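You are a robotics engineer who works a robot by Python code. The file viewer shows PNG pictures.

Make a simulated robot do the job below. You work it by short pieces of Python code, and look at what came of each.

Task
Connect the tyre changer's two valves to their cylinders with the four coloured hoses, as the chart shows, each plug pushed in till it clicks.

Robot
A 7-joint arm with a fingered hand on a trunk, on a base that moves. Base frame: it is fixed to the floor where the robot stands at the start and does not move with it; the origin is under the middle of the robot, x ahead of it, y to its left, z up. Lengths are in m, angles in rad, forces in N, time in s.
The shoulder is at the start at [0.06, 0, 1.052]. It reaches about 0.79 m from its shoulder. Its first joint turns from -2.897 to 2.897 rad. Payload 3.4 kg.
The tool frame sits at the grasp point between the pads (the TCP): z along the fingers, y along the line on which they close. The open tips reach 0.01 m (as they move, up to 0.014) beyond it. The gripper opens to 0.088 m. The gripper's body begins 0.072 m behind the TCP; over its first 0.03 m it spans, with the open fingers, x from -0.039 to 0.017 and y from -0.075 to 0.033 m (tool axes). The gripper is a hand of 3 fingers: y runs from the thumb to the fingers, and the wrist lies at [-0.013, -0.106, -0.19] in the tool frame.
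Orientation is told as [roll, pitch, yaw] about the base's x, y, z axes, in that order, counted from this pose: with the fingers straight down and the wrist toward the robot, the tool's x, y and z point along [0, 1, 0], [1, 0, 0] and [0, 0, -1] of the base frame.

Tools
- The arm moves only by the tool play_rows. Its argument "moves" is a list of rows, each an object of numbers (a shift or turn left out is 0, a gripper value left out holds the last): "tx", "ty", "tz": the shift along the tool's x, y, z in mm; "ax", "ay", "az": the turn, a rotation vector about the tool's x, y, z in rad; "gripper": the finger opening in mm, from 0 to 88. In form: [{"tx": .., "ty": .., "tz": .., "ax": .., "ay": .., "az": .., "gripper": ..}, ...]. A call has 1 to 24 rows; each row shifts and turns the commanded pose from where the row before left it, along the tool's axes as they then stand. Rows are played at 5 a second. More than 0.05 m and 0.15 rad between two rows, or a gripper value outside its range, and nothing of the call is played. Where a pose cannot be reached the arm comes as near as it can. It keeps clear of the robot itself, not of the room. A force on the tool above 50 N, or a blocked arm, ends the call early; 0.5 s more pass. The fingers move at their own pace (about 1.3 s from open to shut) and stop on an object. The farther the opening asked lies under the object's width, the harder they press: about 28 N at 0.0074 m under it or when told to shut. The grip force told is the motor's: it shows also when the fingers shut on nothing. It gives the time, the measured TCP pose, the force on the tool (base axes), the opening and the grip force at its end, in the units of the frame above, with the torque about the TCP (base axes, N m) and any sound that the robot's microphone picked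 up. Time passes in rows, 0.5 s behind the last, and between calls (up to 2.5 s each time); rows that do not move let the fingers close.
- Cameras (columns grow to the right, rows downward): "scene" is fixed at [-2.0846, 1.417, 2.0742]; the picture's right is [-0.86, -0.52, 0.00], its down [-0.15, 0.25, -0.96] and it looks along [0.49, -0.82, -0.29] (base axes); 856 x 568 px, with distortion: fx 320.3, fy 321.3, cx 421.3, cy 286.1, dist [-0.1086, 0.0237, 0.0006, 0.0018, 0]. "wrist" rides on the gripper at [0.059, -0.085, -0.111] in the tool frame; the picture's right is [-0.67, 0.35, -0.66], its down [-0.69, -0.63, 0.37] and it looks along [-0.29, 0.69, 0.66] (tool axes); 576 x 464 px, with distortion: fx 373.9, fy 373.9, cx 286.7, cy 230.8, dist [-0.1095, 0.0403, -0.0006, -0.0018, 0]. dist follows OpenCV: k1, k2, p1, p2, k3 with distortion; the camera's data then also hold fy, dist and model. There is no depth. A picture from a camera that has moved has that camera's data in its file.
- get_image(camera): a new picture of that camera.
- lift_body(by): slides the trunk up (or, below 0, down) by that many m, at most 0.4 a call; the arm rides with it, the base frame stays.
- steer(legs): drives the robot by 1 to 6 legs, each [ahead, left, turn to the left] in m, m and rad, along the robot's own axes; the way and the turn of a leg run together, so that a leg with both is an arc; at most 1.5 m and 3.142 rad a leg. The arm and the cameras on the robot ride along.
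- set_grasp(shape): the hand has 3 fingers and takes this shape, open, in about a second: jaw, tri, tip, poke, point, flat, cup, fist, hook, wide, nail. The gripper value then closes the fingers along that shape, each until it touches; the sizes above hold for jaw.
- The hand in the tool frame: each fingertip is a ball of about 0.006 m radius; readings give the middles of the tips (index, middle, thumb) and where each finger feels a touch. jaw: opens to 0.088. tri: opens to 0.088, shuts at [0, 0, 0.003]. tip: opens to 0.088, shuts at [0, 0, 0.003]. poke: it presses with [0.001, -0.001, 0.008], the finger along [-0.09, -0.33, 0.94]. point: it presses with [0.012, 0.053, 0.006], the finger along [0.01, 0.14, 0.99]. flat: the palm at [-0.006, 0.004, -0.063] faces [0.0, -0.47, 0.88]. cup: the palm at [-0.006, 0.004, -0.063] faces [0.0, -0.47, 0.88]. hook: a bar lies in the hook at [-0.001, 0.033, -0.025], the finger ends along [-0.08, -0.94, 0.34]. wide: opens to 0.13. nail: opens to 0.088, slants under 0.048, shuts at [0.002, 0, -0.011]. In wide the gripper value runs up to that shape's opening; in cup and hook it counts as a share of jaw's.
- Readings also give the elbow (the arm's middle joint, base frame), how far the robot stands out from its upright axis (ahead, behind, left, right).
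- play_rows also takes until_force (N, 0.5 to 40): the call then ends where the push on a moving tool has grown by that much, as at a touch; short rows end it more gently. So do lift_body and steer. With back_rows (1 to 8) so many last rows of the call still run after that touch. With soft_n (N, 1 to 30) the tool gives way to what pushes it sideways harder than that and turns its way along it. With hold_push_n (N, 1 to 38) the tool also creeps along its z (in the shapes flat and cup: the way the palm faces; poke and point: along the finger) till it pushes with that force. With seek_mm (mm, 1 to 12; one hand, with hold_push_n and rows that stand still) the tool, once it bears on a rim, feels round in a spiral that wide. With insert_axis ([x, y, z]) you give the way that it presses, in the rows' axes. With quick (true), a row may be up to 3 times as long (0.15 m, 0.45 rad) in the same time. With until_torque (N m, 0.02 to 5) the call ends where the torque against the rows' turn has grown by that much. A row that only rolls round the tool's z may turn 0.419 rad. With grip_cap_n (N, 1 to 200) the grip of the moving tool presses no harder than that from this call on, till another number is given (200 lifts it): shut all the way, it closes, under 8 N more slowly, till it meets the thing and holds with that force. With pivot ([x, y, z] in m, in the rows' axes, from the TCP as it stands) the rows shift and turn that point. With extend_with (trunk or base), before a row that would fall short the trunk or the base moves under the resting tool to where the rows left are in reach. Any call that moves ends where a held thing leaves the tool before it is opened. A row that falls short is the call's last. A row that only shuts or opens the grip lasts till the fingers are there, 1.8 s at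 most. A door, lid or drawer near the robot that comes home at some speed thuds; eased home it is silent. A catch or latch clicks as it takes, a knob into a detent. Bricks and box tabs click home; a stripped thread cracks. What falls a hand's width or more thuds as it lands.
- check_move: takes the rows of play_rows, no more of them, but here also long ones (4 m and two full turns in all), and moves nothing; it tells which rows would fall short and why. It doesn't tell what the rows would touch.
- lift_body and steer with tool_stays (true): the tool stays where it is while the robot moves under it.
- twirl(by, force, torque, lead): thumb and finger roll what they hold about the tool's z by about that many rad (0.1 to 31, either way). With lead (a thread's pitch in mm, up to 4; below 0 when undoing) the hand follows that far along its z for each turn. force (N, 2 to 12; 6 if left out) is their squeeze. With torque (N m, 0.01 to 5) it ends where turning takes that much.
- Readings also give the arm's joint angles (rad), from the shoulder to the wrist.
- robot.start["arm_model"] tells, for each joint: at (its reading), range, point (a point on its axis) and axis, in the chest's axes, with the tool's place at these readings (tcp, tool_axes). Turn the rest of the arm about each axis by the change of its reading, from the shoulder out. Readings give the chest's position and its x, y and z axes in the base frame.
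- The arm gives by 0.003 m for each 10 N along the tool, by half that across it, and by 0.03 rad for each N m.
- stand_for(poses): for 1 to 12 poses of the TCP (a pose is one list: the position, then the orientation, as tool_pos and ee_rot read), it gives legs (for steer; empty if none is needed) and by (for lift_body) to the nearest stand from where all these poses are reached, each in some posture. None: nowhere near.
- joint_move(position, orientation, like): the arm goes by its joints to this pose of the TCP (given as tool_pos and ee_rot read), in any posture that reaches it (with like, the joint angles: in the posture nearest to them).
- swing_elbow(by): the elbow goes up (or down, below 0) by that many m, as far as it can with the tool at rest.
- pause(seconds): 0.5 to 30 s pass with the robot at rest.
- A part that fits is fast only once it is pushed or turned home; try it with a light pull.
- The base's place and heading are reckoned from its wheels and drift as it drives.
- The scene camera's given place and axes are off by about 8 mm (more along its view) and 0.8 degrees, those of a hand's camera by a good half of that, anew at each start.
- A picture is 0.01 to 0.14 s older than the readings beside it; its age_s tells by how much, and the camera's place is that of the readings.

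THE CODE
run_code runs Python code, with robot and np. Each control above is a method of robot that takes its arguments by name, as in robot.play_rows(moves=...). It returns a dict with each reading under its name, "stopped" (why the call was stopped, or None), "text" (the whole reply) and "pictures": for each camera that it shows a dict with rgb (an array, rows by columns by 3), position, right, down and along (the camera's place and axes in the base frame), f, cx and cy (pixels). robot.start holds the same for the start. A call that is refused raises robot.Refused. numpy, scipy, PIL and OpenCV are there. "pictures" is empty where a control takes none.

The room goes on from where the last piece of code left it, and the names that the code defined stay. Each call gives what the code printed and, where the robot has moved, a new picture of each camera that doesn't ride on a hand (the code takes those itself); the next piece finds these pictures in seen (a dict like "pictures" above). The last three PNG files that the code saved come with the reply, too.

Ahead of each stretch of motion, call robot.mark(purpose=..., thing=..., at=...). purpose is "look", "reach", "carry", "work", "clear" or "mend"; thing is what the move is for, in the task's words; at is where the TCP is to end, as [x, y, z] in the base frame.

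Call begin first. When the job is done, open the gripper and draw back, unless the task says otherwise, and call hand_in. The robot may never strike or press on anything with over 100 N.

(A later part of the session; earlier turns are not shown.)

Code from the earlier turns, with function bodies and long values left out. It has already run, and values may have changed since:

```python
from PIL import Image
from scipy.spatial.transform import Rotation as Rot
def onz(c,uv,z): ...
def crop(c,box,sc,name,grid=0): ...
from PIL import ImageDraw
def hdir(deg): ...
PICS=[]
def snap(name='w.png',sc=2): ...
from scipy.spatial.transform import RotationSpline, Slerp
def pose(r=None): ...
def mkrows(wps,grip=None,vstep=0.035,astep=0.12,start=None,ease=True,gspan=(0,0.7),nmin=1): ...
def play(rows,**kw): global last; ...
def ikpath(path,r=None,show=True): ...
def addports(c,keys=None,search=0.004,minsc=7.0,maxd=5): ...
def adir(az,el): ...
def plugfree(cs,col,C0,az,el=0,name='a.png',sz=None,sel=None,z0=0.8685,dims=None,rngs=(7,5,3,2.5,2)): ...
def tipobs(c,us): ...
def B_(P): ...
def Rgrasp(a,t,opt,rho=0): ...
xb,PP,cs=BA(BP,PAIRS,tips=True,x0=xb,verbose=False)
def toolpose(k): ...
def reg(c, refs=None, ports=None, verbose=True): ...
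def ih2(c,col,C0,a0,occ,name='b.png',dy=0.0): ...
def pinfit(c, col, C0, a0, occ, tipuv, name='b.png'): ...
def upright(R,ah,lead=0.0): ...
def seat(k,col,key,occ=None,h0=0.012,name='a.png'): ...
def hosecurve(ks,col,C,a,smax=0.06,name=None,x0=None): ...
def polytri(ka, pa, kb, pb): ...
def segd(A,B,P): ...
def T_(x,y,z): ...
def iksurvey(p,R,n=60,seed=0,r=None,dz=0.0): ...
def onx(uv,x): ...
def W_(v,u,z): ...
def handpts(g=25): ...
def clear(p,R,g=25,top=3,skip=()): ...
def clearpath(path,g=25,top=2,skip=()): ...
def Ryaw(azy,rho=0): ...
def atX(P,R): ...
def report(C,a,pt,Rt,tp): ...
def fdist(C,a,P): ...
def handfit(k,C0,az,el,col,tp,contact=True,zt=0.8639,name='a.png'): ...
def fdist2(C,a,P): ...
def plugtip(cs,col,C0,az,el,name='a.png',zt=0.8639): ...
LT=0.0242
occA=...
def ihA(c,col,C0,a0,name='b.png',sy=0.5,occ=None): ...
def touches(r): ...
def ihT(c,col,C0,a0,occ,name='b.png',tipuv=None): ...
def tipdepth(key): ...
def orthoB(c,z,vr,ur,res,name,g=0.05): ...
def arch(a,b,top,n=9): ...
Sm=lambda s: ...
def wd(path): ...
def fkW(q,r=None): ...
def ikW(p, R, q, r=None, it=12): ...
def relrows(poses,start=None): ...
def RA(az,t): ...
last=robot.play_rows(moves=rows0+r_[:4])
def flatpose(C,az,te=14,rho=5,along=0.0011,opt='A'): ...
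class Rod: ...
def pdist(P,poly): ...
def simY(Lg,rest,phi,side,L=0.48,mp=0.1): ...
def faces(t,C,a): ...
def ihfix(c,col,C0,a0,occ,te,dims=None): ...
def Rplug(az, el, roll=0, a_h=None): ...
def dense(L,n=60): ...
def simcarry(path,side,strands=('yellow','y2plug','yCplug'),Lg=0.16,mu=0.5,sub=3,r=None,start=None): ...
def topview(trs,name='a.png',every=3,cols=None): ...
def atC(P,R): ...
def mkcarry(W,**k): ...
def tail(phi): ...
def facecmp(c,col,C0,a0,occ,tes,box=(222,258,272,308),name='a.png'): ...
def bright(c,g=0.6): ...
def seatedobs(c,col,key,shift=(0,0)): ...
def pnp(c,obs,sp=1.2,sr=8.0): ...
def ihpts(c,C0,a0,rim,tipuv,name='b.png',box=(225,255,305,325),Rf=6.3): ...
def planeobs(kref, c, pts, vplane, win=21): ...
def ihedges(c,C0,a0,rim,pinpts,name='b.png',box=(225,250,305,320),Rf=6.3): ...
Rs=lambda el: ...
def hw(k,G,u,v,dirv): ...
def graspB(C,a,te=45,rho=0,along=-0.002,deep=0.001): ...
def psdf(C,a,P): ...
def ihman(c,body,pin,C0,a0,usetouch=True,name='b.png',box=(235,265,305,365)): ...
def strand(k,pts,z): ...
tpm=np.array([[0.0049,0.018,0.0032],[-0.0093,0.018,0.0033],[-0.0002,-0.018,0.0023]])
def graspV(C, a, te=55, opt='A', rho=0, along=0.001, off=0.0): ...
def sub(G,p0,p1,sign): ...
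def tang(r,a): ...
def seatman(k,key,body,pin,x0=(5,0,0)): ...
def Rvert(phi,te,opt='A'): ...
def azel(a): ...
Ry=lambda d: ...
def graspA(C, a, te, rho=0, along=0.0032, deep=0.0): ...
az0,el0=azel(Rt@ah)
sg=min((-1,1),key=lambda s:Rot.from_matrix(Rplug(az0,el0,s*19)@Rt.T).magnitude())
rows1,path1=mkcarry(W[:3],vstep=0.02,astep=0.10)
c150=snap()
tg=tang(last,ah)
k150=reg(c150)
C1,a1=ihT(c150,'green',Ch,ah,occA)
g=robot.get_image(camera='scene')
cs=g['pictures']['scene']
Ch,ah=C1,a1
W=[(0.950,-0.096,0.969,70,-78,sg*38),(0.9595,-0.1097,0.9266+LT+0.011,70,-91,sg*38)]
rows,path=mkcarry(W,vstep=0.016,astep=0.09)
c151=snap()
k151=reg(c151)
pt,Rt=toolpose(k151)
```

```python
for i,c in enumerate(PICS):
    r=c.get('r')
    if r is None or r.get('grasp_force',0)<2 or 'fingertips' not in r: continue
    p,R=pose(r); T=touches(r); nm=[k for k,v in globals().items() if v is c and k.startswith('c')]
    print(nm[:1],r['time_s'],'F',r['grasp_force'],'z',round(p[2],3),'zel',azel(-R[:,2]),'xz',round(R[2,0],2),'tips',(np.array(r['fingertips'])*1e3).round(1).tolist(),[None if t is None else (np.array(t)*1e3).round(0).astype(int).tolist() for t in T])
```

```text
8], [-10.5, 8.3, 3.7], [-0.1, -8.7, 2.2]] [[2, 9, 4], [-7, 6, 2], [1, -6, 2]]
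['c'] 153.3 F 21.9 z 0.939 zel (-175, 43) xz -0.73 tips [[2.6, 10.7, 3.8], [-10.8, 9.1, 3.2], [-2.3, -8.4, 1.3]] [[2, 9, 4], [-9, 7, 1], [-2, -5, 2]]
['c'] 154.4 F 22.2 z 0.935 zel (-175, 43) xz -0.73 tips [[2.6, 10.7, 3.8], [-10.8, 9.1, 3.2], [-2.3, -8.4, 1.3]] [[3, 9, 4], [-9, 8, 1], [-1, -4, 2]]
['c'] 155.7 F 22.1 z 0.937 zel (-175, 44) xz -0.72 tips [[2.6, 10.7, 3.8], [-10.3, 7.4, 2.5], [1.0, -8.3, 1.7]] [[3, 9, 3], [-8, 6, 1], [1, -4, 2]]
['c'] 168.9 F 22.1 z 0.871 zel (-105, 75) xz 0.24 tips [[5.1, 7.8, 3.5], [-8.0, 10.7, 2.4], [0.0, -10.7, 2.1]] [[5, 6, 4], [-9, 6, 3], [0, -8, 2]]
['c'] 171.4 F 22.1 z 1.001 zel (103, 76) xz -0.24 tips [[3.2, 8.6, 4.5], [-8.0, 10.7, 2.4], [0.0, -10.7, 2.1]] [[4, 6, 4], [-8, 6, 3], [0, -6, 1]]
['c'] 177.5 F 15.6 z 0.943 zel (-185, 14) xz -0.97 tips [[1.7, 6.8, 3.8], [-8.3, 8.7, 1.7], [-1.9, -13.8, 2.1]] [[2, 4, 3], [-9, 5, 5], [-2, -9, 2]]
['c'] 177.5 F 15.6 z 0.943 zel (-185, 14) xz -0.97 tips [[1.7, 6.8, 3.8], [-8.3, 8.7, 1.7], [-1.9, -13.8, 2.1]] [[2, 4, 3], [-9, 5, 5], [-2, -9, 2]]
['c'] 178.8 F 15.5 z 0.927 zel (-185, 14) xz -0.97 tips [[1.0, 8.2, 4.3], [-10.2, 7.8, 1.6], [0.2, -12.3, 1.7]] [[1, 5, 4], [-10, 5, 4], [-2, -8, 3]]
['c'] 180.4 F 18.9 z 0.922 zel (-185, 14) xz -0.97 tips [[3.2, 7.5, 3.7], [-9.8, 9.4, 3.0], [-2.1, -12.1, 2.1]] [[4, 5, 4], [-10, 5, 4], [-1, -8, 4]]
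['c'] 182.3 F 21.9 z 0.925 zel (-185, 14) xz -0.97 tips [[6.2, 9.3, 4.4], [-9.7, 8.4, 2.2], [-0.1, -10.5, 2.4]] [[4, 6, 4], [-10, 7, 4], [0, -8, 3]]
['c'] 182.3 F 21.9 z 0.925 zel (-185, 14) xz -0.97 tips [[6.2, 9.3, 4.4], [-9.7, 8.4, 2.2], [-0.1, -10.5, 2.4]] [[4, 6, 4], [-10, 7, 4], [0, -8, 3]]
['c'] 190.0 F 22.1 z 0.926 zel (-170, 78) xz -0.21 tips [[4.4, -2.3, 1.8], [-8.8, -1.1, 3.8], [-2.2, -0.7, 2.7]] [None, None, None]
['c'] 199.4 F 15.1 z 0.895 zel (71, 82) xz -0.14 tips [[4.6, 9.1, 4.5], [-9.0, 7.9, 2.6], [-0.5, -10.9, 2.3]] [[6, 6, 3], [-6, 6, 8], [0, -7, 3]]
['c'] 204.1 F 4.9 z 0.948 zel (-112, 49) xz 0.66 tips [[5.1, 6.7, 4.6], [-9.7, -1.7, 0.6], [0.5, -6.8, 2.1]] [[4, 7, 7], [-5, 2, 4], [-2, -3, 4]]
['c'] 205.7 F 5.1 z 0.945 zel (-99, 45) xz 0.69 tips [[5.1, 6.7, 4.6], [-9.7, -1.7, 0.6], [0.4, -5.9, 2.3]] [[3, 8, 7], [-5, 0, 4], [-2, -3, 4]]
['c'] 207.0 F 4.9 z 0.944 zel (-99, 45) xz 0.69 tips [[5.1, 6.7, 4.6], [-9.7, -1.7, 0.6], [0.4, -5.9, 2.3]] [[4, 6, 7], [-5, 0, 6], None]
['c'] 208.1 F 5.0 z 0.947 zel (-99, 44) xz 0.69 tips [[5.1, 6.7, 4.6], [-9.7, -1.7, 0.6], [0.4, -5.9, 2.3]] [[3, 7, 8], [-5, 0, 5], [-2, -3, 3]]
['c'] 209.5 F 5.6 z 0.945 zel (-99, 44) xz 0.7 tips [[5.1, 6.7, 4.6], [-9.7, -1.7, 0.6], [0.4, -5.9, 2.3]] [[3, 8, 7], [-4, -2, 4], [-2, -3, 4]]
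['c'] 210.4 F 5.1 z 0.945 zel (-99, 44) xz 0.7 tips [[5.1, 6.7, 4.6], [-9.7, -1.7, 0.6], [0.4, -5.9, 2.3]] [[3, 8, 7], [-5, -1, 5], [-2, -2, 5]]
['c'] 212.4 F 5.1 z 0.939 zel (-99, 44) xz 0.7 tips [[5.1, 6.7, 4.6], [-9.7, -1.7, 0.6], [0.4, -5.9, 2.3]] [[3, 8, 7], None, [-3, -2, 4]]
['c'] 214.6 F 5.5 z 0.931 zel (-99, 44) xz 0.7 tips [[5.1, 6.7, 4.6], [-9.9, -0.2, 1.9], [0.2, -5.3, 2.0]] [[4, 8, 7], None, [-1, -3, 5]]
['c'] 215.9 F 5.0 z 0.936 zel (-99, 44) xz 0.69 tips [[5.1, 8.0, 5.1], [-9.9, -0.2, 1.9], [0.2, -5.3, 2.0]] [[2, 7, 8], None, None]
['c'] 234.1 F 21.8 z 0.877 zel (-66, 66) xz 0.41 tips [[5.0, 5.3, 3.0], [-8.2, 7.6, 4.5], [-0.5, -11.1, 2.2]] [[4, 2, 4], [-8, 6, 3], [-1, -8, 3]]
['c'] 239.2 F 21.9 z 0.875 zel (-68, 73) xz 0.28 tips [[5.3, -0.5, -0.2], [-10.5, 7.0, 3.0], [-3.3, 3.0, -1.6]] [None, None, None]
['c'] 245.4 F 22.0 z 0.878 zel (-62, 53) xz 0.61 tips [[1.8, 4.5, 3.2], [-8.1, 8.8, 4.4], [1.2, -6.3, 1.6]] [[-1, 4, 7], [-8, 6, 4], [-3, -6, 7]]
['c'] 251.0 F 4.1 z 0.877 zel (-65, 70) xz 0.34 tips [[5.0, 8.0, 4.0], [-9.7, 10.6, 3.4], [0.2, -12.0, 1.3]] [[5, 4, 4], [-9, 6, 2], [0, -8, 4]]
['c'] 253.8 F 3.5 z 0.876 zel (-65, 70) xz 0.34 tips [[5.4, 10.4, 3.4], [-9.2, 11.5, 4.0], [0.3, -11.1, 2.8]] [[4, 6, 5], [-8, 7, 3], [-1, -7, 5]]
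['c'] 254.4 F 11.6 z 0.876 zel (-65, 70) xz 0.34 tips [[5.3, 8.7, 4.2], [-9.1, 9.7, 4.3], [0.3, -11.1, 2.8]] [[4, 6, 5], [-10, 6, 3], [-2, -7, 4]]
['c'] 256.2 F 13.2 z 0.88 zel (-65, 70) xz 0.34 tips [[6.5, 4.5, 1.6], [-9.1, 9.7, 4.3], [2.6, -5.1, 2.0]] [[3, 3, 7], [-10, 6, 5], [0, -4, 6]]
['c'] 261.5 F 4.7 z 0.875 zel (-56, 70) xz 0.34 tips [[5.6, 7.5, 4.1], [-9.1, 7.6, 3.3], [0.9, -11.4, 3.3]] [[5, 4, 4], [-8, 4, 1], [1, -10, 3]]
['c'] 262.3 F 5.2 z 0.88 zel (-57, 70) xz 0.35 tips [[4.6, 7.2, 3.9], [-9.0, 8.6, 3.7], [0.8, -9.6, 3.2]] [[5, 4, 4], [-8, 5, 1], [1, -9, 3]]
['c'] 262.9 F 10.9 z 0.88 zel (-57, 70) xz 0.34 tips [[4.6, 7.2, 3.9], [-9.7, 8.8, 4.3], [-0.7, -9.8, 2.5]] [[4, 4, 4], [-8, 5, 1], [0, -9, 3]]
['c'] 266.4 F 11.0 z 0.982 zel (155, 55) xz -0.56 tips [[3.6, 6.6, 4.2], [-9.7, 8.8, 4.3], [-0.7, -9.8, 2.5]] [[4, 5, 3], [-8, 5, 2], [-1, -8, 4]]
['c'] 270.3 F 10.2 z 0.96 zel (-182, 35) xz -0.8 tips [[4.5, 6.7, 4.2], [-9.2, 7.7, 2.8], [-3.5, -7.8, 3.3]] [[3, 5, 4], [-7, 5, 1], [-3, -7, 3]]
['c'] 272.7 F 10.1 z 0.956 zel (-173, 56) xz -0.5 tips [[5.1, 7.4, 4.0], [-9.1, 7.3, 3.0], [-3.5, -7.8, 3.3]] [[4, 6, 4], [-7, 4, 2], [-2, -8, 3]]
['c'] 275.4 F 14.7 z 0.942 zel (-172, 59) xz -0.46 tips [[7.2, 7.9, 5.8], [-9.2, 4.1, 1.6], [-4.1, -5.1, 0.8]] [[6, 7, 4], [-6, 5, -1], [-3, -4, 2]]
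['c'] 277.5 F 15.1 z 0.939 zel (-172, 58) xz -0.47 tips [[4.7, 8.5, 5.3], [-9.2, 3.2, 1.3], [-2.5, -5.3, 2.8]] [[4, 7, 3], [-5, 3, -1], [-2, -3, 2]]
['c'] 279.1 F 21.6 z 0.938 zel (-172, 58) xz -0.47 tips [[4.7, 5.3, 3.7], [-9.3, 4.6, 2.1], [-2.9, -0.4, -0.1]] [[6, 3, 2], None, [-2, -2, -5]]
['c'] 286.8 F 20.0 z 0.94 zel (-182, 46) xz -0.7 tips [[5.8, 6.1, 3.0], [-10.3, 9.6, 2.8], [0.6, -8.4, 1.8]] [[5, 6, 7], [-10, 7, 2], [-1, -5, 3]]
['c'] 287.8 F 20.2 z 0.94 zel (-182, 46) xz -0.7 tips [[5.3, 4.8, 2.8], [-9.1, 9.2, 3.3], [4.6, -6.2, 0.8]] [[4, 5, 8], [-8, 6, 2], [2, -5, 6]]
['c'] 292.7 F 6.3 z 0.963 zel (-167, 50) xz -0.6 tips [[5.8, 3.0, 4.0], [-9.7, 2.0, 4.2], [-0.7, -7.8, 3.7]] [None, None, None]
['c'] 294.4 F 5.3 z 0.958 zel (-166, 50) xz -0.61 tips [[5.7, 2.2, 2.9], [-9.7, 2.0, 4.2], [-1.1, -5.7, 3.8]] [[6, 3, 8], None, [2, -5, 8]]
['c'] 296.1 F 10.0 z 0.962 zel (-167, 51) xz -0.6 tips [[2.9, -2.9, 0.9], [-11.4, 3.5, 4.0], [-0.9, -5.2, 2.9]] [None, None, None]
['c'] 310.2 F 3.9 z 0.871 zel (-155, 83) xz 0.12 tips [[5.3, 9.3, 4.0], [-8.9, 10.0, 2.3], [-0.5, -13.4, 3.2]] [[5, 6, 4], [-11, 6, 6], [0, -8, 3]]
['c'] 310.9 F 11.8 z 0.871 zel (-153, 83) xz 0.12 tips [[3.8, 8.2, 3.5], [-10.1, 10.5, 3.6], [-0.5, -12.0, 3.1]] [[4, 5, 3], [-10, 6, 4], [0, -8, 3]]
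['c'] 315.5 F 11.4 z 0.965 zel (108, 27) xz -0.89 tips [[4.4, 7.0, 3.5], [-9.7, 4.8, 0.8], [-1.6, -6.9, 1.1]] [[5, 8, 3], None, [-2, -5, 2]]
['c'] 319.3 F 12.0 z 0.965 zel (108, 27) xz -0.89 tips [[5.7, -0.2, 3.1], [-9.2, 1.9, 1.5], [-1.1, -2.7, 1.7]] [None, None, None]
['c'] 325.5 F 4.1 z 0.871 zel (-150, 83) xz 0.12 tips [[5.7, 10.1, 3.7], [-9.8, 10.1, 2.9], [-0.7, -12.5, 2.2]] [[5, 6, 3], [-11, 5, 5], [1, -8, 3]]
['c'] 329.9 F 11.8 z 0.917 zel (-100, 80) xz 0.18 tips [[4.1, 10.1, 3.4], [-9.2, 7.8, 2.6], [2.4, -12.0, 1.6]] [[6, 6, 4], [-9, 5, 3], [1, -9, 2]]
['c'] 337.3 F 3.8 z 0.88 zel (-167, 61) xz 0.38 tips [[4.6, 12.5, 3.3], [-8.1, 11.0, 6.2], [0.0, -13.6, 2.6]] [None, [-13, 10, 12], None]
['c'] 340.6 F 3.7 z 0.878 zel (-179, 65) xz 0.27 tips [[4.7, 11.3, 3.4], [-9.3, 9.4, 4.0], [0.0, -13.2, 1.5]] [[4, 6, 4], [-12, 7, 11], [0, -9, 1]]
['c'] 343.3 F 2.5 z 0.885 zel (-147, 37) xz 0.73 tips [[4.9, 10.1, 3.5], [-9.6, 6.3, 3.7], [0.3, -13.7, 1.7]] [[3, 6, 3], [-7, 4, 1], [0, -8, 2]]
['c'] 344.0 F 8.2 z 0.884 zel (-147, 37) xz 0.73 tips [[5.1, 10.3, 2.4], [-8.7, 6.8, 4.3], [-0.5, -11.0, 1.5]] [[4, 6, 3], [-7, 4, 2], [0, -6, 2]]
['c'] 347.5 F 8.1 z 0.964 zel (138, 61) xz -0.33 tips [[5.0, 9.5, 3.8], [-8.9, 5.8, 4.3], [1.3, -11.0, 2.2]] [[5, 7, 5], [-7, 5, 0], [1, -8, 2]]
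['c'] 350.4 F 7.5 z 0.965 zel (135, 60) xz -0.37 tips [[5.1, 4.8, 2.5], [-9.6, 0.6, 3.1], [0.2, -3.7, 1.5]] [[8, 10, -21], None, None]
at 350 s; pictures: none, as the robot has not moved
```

```python
for i,c in enumerate(PICS):
    r=c.get('r')
    if r is None or r.get('grasp_force',0)<2 or 'fingertips' not in r or r['time_s']>172: continue
    p,R=pose(r); T=touches(r)
    print(i,r['time_s'],'F',r['grasp_force'],B_(p).round(3),'hand',azel(-R[:,2]),'xz',round(R[2,0],2),'tips',(np.array(r['fingertips'])*1e3).round(1).tolist(),[None if t is None else (np.array(t)*1e3).round(0).astype(int).tolist() for t in T])
ims=[]
for i,c in enumerate(PICS):
    r=c.get('r')
    if r is not None and r['time_s'] in (171.4,177.5,178.8,204.1,209.5,270.3) and not any(t==r['time_s'] for t,_ in ims): ims.append((r['time_s'],Image.fromarray(bright(c)['rgb']).crop((170,190,430,430)).resize((520,480),Image.BICUBIC)))
M=Image.new('RGB',(1560,960))
for j,(t,im) in enumerate(ims): ImageDraw.Draw(im).text((5,5),str(t),fill='magenta'); M.paste(im,((j%3)*520,(j//3)*480))
M.save('a.png')
```

```text
5 13.4 F 28.5 [ 0.741 -0.427  0.872] hand (94, 49) xz -0.65 tips [[3.7, -5.3, -3.5], [-7.4, 6.9, 3.2], [-4.4, 3.7, -2.9]] [None, None, None]
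6 13.4 F 28.5 [ 0.741 -0.427  0.872] hand (94, 49) xz -0.65 tips [[3.7, -5.3, -3.5], [-7.4, 6.9, 3.2], [-4.4, 3.7, -2.9]] [None, None, None]
9 20.6 F 8.3 [ 0.714 -0.432  0.872] hand (97, 65) xz -0.42 tips [[5.1, 11.5, 3.0], [-9.0, 9.0, 2.8], [-0.6, -11.5, 2.1]] [[5, 6, 3], [-8, 5, 4], [2, -7, 3]]
15 33.7 F 3.2 [ 0.744 -0.431  0.86 ] hand (104, 54) xz -0.59 tips [[2.9, 9.5, -9.0], [-7.5, -2.3, -45.9], [2.1, -13.0, -11.8]] [[3, 5, -9], None, [3, -9, -12]]
16 34.7 F 3.0 [ 0.745 -0.433  0.874] hand (103, 54) xz -0.59 tips [[2.9, 9.5, -9.0], [-6.8, -3.0, -45.0], [2.4, -14.9, -11.7]] [[2, 5, -11], None, [1, -9, -12]]
17 34.7 F 3.0 [ 0.745 -0.433  0.874] hand (103, 54) xz -0.59 tips [[2.9, 9.5, -9.0], [-6.8, -3.0, -45.0], [2.4, -14.9, -11.7]] [[2, 5, -11], None, [1, -9, -12]]
18 36.6 F 3.2 [ 0.746 -0.432  0.874] hand (104, 54) xz -0.59 tips [[2.9, 9.5, -9.0], [-6.8, -3.0, -45.0], [2.2, -14.2, -11.0]] [[2, 5, -11], None, [1, -9, -12]]
19 37.4 F 5.4 [ 0.746 -0.432  0.874] hand (104, 54) xz -0.59 tips [[2.9, 9.5, -9.0], [-7.6, -3.7, -47.8], [1.6, -13.1, -11.3]] [[2, 5, -11], None, [2, -9, -14]]
20 40.4 F 8.6 [ 0.766 -0.354  0.96 ] hand (-132, 73) xz 0.25 tips [[5.3, 0.4, -11.5], [-7.1, -1.4, -50.1], [2.2, -7.1, -11.8]] [None, [-8, 2, -26], [3, -4, -14]]
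21 40.4 F 8.6 [ 0.766 -0.354  0.96 ] hand (-132, 73) xz 0.25 tips [[5.3, 0.4, -11.5], [-7.1, -1.4, -50.1], [2.2, -7.1, -11.8]] [None, [-8, 2, -26], [3, -4, -14]]
22 48.2 F 7.4 [ 0.745 -0.414  0.893] hand (108, 75) xz -0.25 tips [[5.6, 0.9, -10.7], [-7.0, -2.0, -48.9], [2.0, -6.7, -12.2]] [None, [-7, -2, -29], None]
27 59.4 F 14.0 [ 0.741 -0.399  0.873] hand (96, 65) xz -0.42 tips [[5.9, 8.7, 4.4], [-9.0, 8.7, 3.4], [-0.5, -11.2, 2.1]] [[6, 8, 6], [-8, 5, 5], [0, -8, 3]]
28 60.8 F 9.6 [ 0.74  -0.398  0.891] hand (95, 65) xz -0.42 tips [[5.2, 9.5, 4.6], [-9.7, 7.5, 2.8], [-0.4, -11.7, 2.6]] [[4, 6, 4], [-8, 4, 5], [0, -8, 3]]
29 63.3 F 10.7 [ 0.766 -0.394  0.956] hand (-183, 79) xz 0.05 tips [[5.2, 9.5, 4.6], [-9.7, 7.5, 2.8], [-0.4, -11.7, 2.6]] [[5, 6, 4], [-8, 5, 4], [0, -8, 3]]
30 66.7 F 5.8 [ 0.876 -0.359  0.998] hand (-134, 41) xz 0.74 tips [[4.8, 2.9, 4.3], [-8.8, 2.7, 3.5], [0.0, -6.1, 2.9]] [None, None, None]
31 66.7 F 5.8 [ 0.876 -0.359  0.998] hand (-134, 41) xz 0.74 tips [[4.8, 2.9, 4.3], [-8.8, 2.7, 3.5], [0.0, -6.1, 2.9]] [None, None, None]
38 83.7 F 22.4 [ 0.777 -0.297  0.875] hand (49, 64) xz -0.44 tips [[3.8, 12.0, 3.1], [-8.9, 11.0, 1.9], [0.2, -7.0, 0.2]] [[3, 9, 1], [-7, 8, 4], [0, -4, 1]]
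39 86.6 F 21.8 [ 0.8   -0.26   0.959] hand (-122, 75) xz 0.25 tips [[2.7, 12.5, 2.5], [-8.9, 11.0, 1.9], [-0.1, -7.7, 1.6]] [[2, 9, 2], [-8, 8, 4], [1, -4, 1]]
40 88.9 F 22.0 [ 0.852 -0.2    0.95 ] hand (-122, 50) xz 0.64 tips [[2.7, 12.5, 2.5], [-8.9, 11.0, 1.9], [-0.1, -7.7, 1.6]] [[2, 9, 2], [-7, 8, 4], [-1, -4, 2]]
41 91.4 F 21.5 [ 0.853 -0.197  0.932] hand (-123, 53) xz 0.6 tips [[2.7, 12.5, 2.5], [-9.1, 11.3, 2.6], [-0.8, -8.0, 1.3]] [[2, 8, 1], [-7, 8, 4], [-2, -3, 1]]
42 94.3 F 22.0 [ 0.853 -0.197  0.921] hand (-123, 53) xz 0.6 tips [[7.9, 11.8, 3.6], [-9.8, 12.4, 2.2], [1.0, -5.4, 0.8]] [[7, 10, 1], [-7, 10, 6], [0, -3, 1]]
43 95.7 F 21.6 [ 0.852 -0.197  0.924] hand (-122, 53) xz 0.6 tips [[5.4, 10.5, 2.8], [-10.6, 10.4, 2.2], [-0.5, -6.9, 1.0]] [[5, 10, 1], [-7, 9, 6], [-1, -4, 2]]
47 107.4 F 19.8 [ 0.915 -0.27   0.905] hand (-98, 88) xz 0.03 tips [[4.7, 3.4, 4.3], [-9.1, -6.1, -0.6], [1.3, -7.4, 3.9]] [None, None, None]
48 107.4 F 19.8 [ 0.915 -0.27   0.905] hand (-98, 88) xz 0.03 tips [[4.7, 3.4, 4.3], [-9.1, -6.1, -0.6], [1.3, -7.4, 3.9]] [None, None, None]
60 133.0 F 22.0 [ 0.8   -0.274  0.876] hand (-9, 73) xz 0.27 tips [[7.9, 6.7, 1.8], [-10.1, 12.5, 3.0], [0.0, -7.8, -0.2]] [[5, 6, 6], [-11, 10, 3], [0, -5, 2]]
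61 134.6 F 7.0 [ 0.8   -0.272  0.891] hand (-9, 73) xz 0.27 tips [[4.6, 4.9, 1.8], [-9.9, 2.6, 1.5], [-0.3, -0.5, 0.2]] [None, None, None]
65 143.9 F 21.8 [ 0.796 -0.274  0.872] hand (-2, 76) xz 0.23 tips [[5.4, 10.7, 2.6], [-10.0, 10.1, 2.6], [-0.1, -8.7, 2.2]] [[6, 8, 3], [-8, 8, 1], [0, -5, 2]]
66 148.5 F 21.9 [ 0.956 -0.321  0.962] hand (-180, 38) xz -0.79 tips [[5.4, 10.7, 2.6], [-9.7, 9.1, 2.9], [-0.1, -8.7, 2.2]] [[5, 9, 3], [-8, 6, 1], [0, -5, 2]]
67 149.6 F 21.9 [ 0.958 -0.321  0.952] hand (-176, 43) xz -0.72 tips [[5.4, 10.7, 2.6], [-10.5, 8.3, 3.7], [-0.1, -8.7, 2.2]] [[5, 10, 4], [-8, 6, 1], [-1, -5, 3]]
68 151.5 F 21.8 [ 0.958 -0.321  0.944] hand (-176, 43) xz -0.72 tips [[2.6, 10.7, 3.8], [-10.5, 8.3, 3.7], [-0.1, -8.7, 2.2]] [[2, 9, 4], [-7, 6, 2], [1, -6, 2]]
69 153.3 F 21.9 [ 0.957 -0.32   0.939] hand (-175, 43) xz -0.73 tips [[2.6, 10.7, 3.8], [-10.8, 9.1, 3.2], [-2.3, -8.4, 1.3]] [[2, 9, 4], [-9, 7, 1], [-2, -5, 2]]
70 154.4 F 22.2 [ 0.956 -0.32   0.935] hand (-175, 43) xz -0.73 tips [[2.6, 10.7, 3.8], [-10.8, 9.1, 3.2], [-2.3, -8.4, 1.3]] [[3, 9, 4], [-9, 8, 1], [-1, -4, 2]]
71 155.7 F 22.1 [ 0.958 -0.321  0.937] hand (-175, 44) xz -0.72 tips [[2.6, 10.7, 3.8], [-10.3, 7.4, 2.5], [1.0, -8.3, 1.7]] [[3, 9, 3], [-8, 6, 1], [1, -4, 2]]
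75 168.9 F 22.1 [0.62  0.061 0.871] hand (-105, 75) xz 0.24 tips [[5.1, 7.8, 3.5], [-8.0, 10.7, 2.4], [0.0, -10.7, 2.1]] [[5, 6, 4], [-9, 6, 3], [0, -8, 2]]
76 171.4 F 22.1 [0.658 0.037 1.001] hand (103, 76) xz -0.24 tips [[3.2, 8.6, 4.5], [-8.0, 10.7, 2.4], [0.0, -10.7, 2.1]] [[4, 6, 4], [-8, 6, 3], [0, -6, 1]]
at 350 s; pictures: a.png
```

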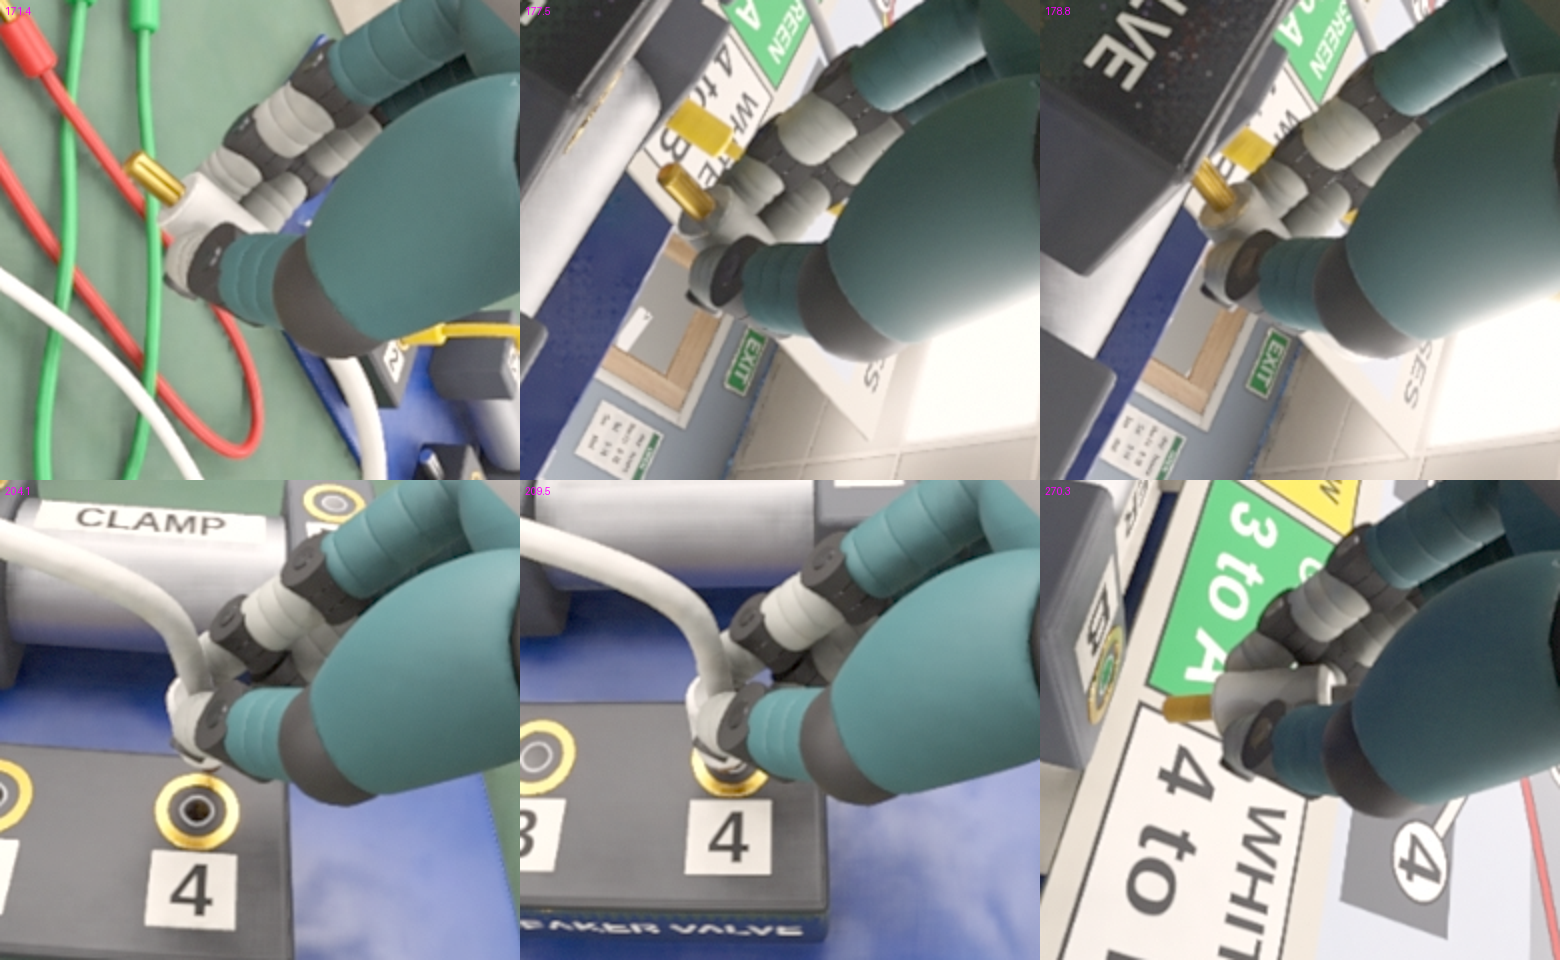

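```python
pt,Rt=toolpose(k151)
_,Rf=flatpose(W_(0.9,-0.02,0.8685),68,te=7,rho=2)
sl=Slerp([0,1],Rot.from_matrix([Rt,Rf]))
wp=[(W_(0.905,-0.042,0.945),sl(0.45).as_matrix()),(W_(0.888,-0.032,0.905),sl(0.9).as_matrix()),(W_(0.885,-0.031,0.880),Rf)]
rows=mkrows(wp,start=(pt,Rt),vstep=0.016,astep=0.09); path=mkrows.path; print(len(rows)); clearpath(path,g=5,top=2); print(clear(*path[-1],24,3)); ikpath(path)
```

```text
13
[ 0.9261 -0.0624  0.9641] [(np.float64(39.5), 'cylAB', 'thumb'), (np.float64(51.0), 'rodA', 'index')]
[ 0.9217 -0.0575  0.9616] [(np.float64(41.1), 'cylAB', 'middle'), (np.float64(49.6), 'rodA', 'index')]
[ 0.9167 -0.0523  0.9579] [(np.float64(40.6), 'cylAB', 'middle'), (np.float64(47.9), 'rodA', 'index')]
[ 0.912  -0.0477  0.9534] [(np.float64(40.0), 'cylAB', 'middle'), (np.float64(46.3), 'rodA', 'index')]
[ 0.9076 -0.0439  0.9484] [(np.float64(39.5), 'cylAB', 'middle'), (np.float64(44.9), 'rodA', 'index')]
[ 0.9035 -0.041   0.9429] [(np.float64(39.4), 'cylAB', 'middle'), (np.float64(43.3), 'rodA', 'middle')]
[ 0.8995 -0.0384  0.9366] [(np.float64(39.7), 'cylAB', 'middle'), (np.float64(42.1), 'rodA', 'middle')]
[ 0.8957 -0.036   0.9292] [(np.float64(38.0), 'cylAB', 'middle'), (np.float64(40.7), 'rodA', 'middle')]
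[ 0.8923 -0.034   0.9206] [(np.float64(33.7), 'cylAB', 'middle'), (np.float64(37.5), 'rodA', 'middle')]
[ 0.8894 -0.0326  0.911 ] [(np.float64(28.7), 'cylAB', 'middle'), (np.float64(31.7), 'rodA', 'index')]
[ 0.8871 -0.0317  0.8998] [(np.float64(24.3), 'plate', 'middle'), (np.float64(24.5), 'rodA', 'index')]
[ 0.8856 -0.0312  0.8872] [(np.float64(13.1), 'plate', 'middle'), (np.float64(15.9), 'table', 'middle')]
[ 0.885 -0.031  0.88 ] [(np.float64(8.0), 'plate', 'middle'), (np.float64(8.5), 'table', 'middle')]
[(np.float64(4.1), 'plate', 'middle'), (np.float64(8.8), 'table', 'middle'), (np.float64(16.8), 'rodA', 'index')]
[-1.2   0.78 -0.89  1.62 -0.71  0.33  1.15] 0.0 0.0 elbow [0.48 0.06 1.23] wrist [0.74 0.19 1.1 ]
[-1.19  0.77 -0.86  1.61 -0.67  0.38  1.17] 0.0 0.0 elbow [0.48 0.06 1.23] wrist [0.74 0.2  1.1 ]
[-1.17  0.77 -0.83  1.58 -0.62  0.43  1.19] 0.0 0.0 elbow [0.48 0.06 1.23] wrist [0.73 0.21 1.1 ]
[-1.16  0.77 -0.81  1.57 -0.57  0.48  1.22] 0.0 0.0 elbow [0.49 0.06 1.23] wrist [0.73 0.21 1.1 ]
[-1.15  0.77 -0.79  1.55 -0.52  0.52  1.25] 0.0 0.0 elbow [0.49 0.06 1.22] wrist [0.73 0.22 1.1 ]
[-1.14  0.77 -0.78  1.53 -0.47  0.55  1.28] 0.0 0.0 elbow [0.49 0.06 1.22] wrist [0.73 0.22 1.1 ]
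[-1.13  0.78 -0.76  1.52 -0.42  0.58  1.31] 0.0 0.0 elbow [0.49 0.06 1.22] wrist [0.73 0.22 1.1 ]
[-1.13  0.79 -0.76  1.51 -0.37  0.6   1.34] 0.0 0.0 elbow [0.49 0.07 1.22] wrist [0.73 0.22 1.1 ]
[-1.12  0.8  -0.75  1.5  -0.31  0.62  1.37] 0.0 0.0 elbow [0.49 0.07 1.22] wrist [0.73 0.22 1.09]
[-1.11  0.82 -0.75  1.5  -0.25  0.63  1.4 ] 0.0 0.0 elbow [0.5  0.07 1.21] wrist [0.74 0.22 1.09]
[-1.1   0.84 -0.74  1.49 -0.2   0.63  1.42] 0.0 0.0 elbow [0.5  0.07 1.21] wrist [0.74 0.22 1.08]
[-1.1   0.87 -0.75  1.49 -0.15  0.62  1.44] 0.0 0.0 elbow [0.5  0.08 1.2 ] wrist [0.74 0.22 1.07]
[-1.1   0.89 -0.76  1.49 -0.11  0.61  1.44] 0.0 0.0 elbow [0.5  0.08 1.2 ] wrist [0.74 0.22 1.06]
at 350 s; pictures: none, as the robot has not moved
```

```python
robot.mark(purpose='mend',thing='green hose plug, set down after it crept out of the fingertips',at=[float(x) for x in path[-1][0]])
play(rows)
if not last['stopped']: play([dict(gripper=24),{}])
c152=snap(); addports(c152,['A']); k152=reg(c152); pt,Rt=toolpose(k152); print(B_(pt))
```

```text
stopped None
time_s 353.6
tool_pos [0.8593, 0.2154, 0.8788]
ee_rot [0.124, -0.038, -0.391]
contact_force [-1.1, 0.5, -0.5]
moment [0.03, -0.02, 0.0]
finger_gap 0.0
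grasp_force 8.4
fingertips [[0.0055, 0.0025, 0.003], [-0.0084, -0.0016, 0.0018], [0.0002, -0.0037, 0.0015]]
joint angles [-1.056, 0.855, -0.681, 1.491, -0.227, 0.623, 1.52]
elbow [0.5086, 0.0727, 1.2059]
   joints allow a turn about the tool's z of: [1.047, -2.793]
   robot x, y, heading: [0.3829, -0.1507, 0.276]
   chest position: [0.3779, -0.1463, 1.0542]
stopped None
time_s 354.7
tool_pos [0.8593, 0.2154, 0.879]
ee_rot [0.123, -0.038, -0.388]
contact_force [0.3, 0.6, 0.7]
moment [0.01, 0.02, 0.0]
finger_gap 0.0241
grasp_force 0.1
fingertips [[0.0057, 0.0178, 0.0029], [-0.0093, 0.0171, 0.003], [0.0004, -0.0177, 0.0022]]
joint angles [-1.056, 0.855, -0.681, 1.491, -0.227, 0.625, 1.52]
elbow [0.5086, 0.0727, 1.2059]
   mean force: [0.06, -0.09, 0.05]
   joints allow a turn about the tool's z of: [1.047, -2.793]
   robot x, y, heading: [0.3829, -0.1507, 0.276]
   chest position: [0.3779, -0.1463, 1.0542]
A [413.5 145. ] [-0.7 -0. ] 8.86 8.9 True
reg [ 0.3 -0.3  0.2  3.6  0.2 -0.8] [196, 187, 208, 131] 1 tool [0.8608 0.2139 0.8806] read [0.8593 0.2154 0.879 ]
[ 0.8864 -0.0317  0.8806]
at 355 s; pictures: scene, w.png
```

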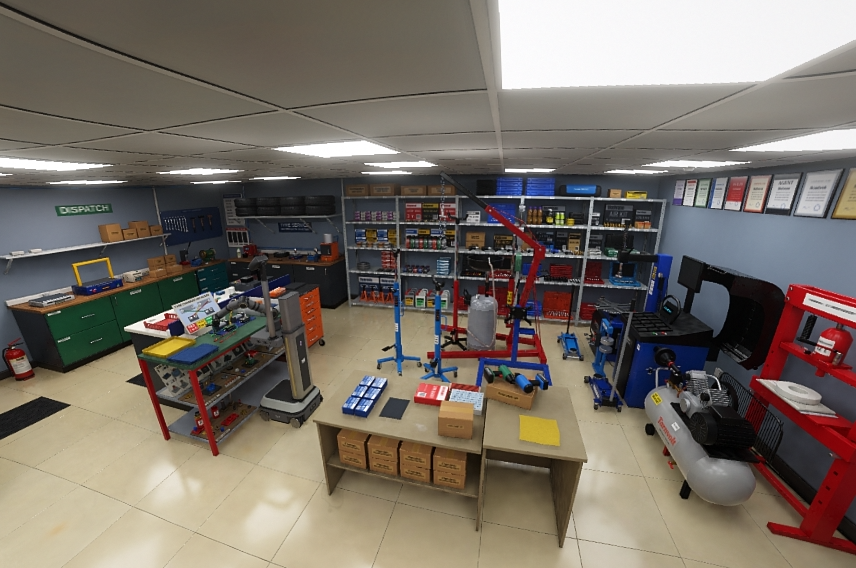

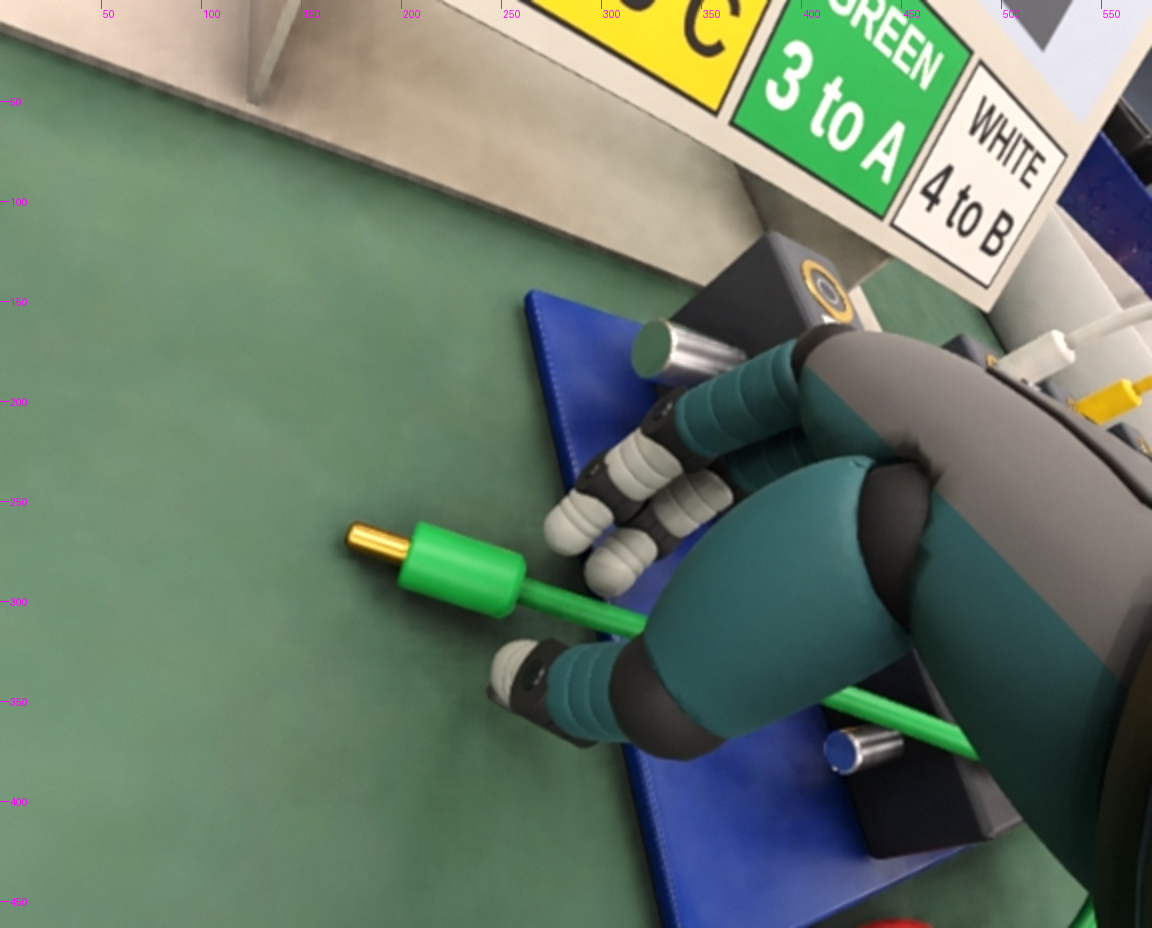

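```python
C0=onz(k152,(231,284),0.873); T0=onz(k152,(174,267),0.865); d=T0-C0; print(B_(C0),B_(T0),np.linalg.norm(d),azel(d/np.linalg.norm(d)))
az0=np.degrees(np.arctan2(d[1],d[0]))
for e0 in (-18,-5):
    Cg,azg,elg=plugfree([k152],'green',C0,az0,e0,rngs=(6,5,4,3,2.5,2),name='a.png'); print(B_(Cg),azg-16,'tip z',(Cg+LT*adir(azg,elg))[2].round(4))
C2,az2,el2=plugtip([k152],'green',Cg,azg,elg,name='b.png')
print([B_(onz(k152,u,z)) for u,z in (((415,346),0.90),((485,372),0.9075))])
g=robot.get_image(camera='scene'); cs=g['pictures']['scene']; crop(cs,(200,305,255,350),18,'s.png',5)
```

```text
[ 0.8957 -0.0139  0.873 ] [0.9054 0.0065 0.865 ] 0.02391071198906547 (65, -20)
plug [0.865  0.2329 0.872 ] az 77.6 el -20.4 err 0.288 []
[ 0.8957 -0.0146  0.872 ] 61.61591167535221 tip z 0.8636
plug [0.8649 0.2328 0.8721] az 84.1 el -10.6 err 0.292 []
[ 0.8956 -0.0146  0.8721] 68.06504990423788 tip z 0.8676
plug [0.865  0.2329 0.8721] [ 0.8956 -0.0145  0.8721] az 78.0 el -19.8 err 0.298
[array([ 0.8579, -0.0846,  0.9   ]), array([ 0.8398, -0.1235,  0.9075])]
at 355 s; pictures: a.png, b.png, s.png
```

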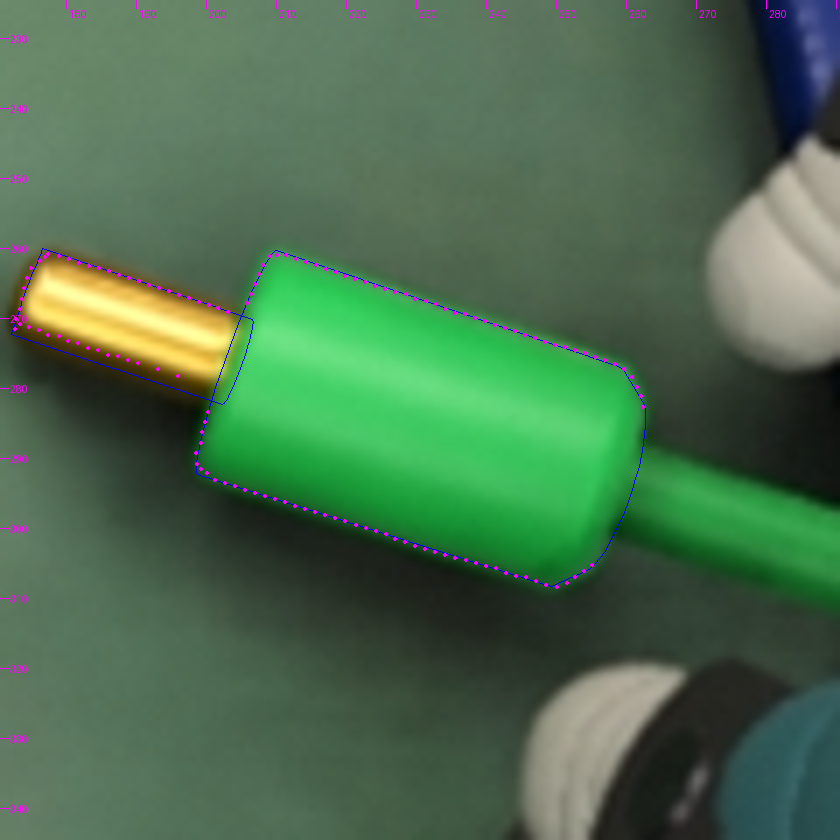

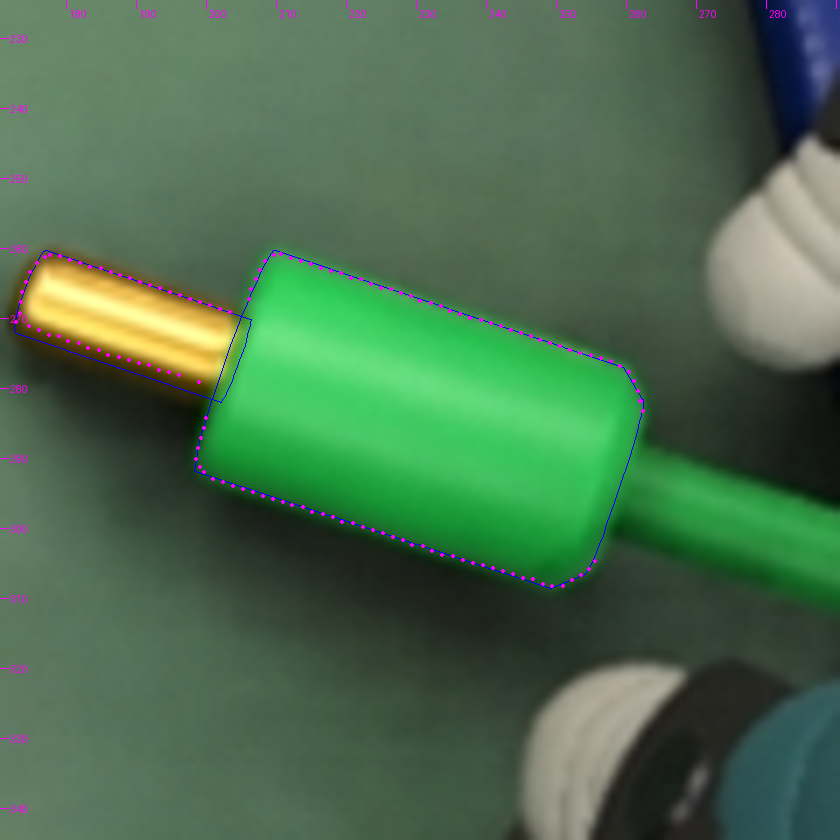

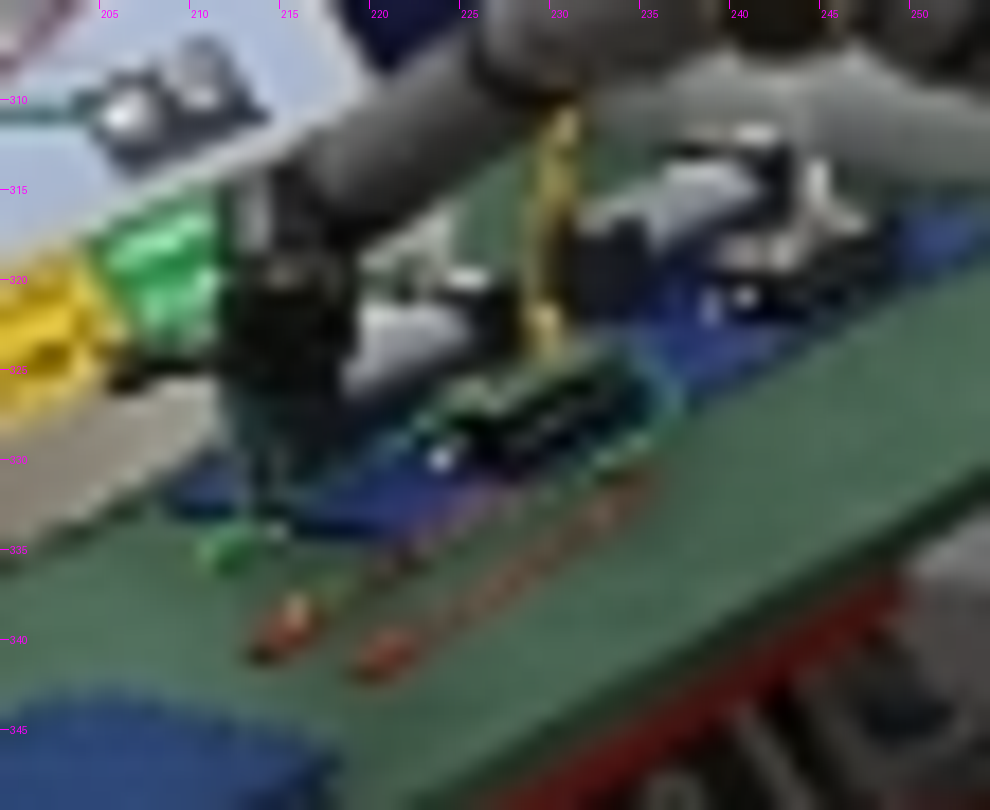

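```python
Cg,ag=C2,adir(az2,el2)
pg,Rg=graspA(Cg,ag,30,0,along=0.0030,deep=-0.0003); report(Cg,ag,pg,Rg,tpm); print([(pg+Rg@t)[2].round(4) for t in tpm],clear(pg,Rg,24,3))
rows=mkrows([(pg+[0,0,0.005]-0.005*hdir(az2),Rg),(pg+[0,0,0.0015],Rg)],start=(pt,Rt),vstep=0.006,astep=0.06,ease=False); path=mkrows.path
for p,R in path: print([round(psdf(Cg,ag,p+R@t)*1e3-6,1) for t in tpm],clear(p,R,24,1))
robot.mark(purpose='mend',thing='green hose plug, gripped anew',at=[float(x) for x in pg])
play(rows)
c153=snap(None); addports(c153,['A']); k153=reg(c153); pt,Rt=toolpose(k153); print(B_(pt),(pt-pg).round(4))
C3,az3,el3=plugtip([k153],'green',Cg,az2,el2,name='b.png'); report(C3,adir(az3,el3),pt,Rt,tpm)
C4,az4,el4=plugtip([k152,k153],'green',Cg,az2,el2,name=None); report(C4,adir(az4,el4),pt,Rt,tpm)
```

```text
tool C [-0.4 -0.7  1.5] a [ 0.866 -0.     0.5  ] t_eff 30.0
   index along 5.4 dist 18.7 deep -1.2
   middle along -6.8 dist 19.6 deep 6.0
   thumb along 0.6 dist 17.3 deep 0.6
[np.float64(0.8713), np.float64(0.8687), np.float64(0.8713)] [(np.float64(1.2), 'table', 'middle'), (np.float64(14.2), 'plate', 'middle'), (np.float64(14.8), 'rodA', 'middle')]
[np.float64(6.4), np.float64(12.7), np.float64(5.1)] [(np.float64(6.0), 'plate', 'middle')]
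[np.float64(6.3), np.float64(9.5), np.float64(4.7)] [(np.float64(8.2), 'table', 'middle')]
[np.float64(6.4), np.float64(7.1), np.float64(4.7)] [(np.float64(7.2), 'table', 'middle')]
[np.float64(6.4), np.float64(6.2), np.float64(4.7)] [(np.float64(5.9), 'table', 'middle')]
[np.float64(6.1), np.float64(6.5), np.float64(4.5)] [(np.float64(2.7), 'table', 'middle')]
stopped None
time_s 356.2
tool_pos [0.8647, 0.2348, 0.8726]
ee_rot [0.173, 0.006, -0.21]
contact_force [0.2, 0.6, -0.5]
moment [-0.01, 0.02, -0.04]
finger_gap 0.0244
grasp_force 0.1
fingertips [[0.0057, 0.0178, 0.0029], [-0.0093, 0.0171, 0.003], [0.0003, -0.0191, 0.0025]]
joint angles [-0.948, 0.82, -0.565, 1.499, -0.213, 0.473, 1.349]
elbow [0.5278, 0.061, 1.2081]
   joints allow a turn about the tool's z of: [1.047, -2.443]
   robot x, y, heading: [0.3829, -0.1507, 0.276]
   chest position: [0.378, -0.1463, 1.0542]
A [466.6 168.5] [-11.2 -14.5] 0.0 9.6 False
reg [-0.2 -0.9  0.4  2.6  1.4 -0.8] [165, 168, 143, 155] 0 tool [0.8654 0.2334 0.8741] read [0.8647 0.2348 0.8726]
[ 0.8962 -0.0141  0.8741] [-0.0003  0.0006  0.0005]
plug [0.8646 0.233  0.8722] [ 0.8953 -0.0143  0.8722] az 77.6 el -20.1 err 0.357
 tool C [-0.9 -0.7  1.7] a [0.865 0.008 0.502] t_eff 30.2
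   index along 5.9 dist 18.7 deep -1.6
   middle along -6.4 dist 19.6 deep 5.6
   thumb along 0.7 dist 17.3 deep 0.1
plug [0.865  0.2329 0.8718] [ 0.8957 -0.0146  0.8718] az 78.1 el -19.7 err 0.34
 tool C [-1.  -0.2  2.1] a [ 0.868 -0.001  0.496] t_eff 29.7
   index along 5.7 dist 18.4 deep -2.0
   middle along -6.6 dist 18.9 deep 5.1
   thumb along 0.8 dist 17.8 deep -0.3
at 356 s; pictures: scene, b.png
```

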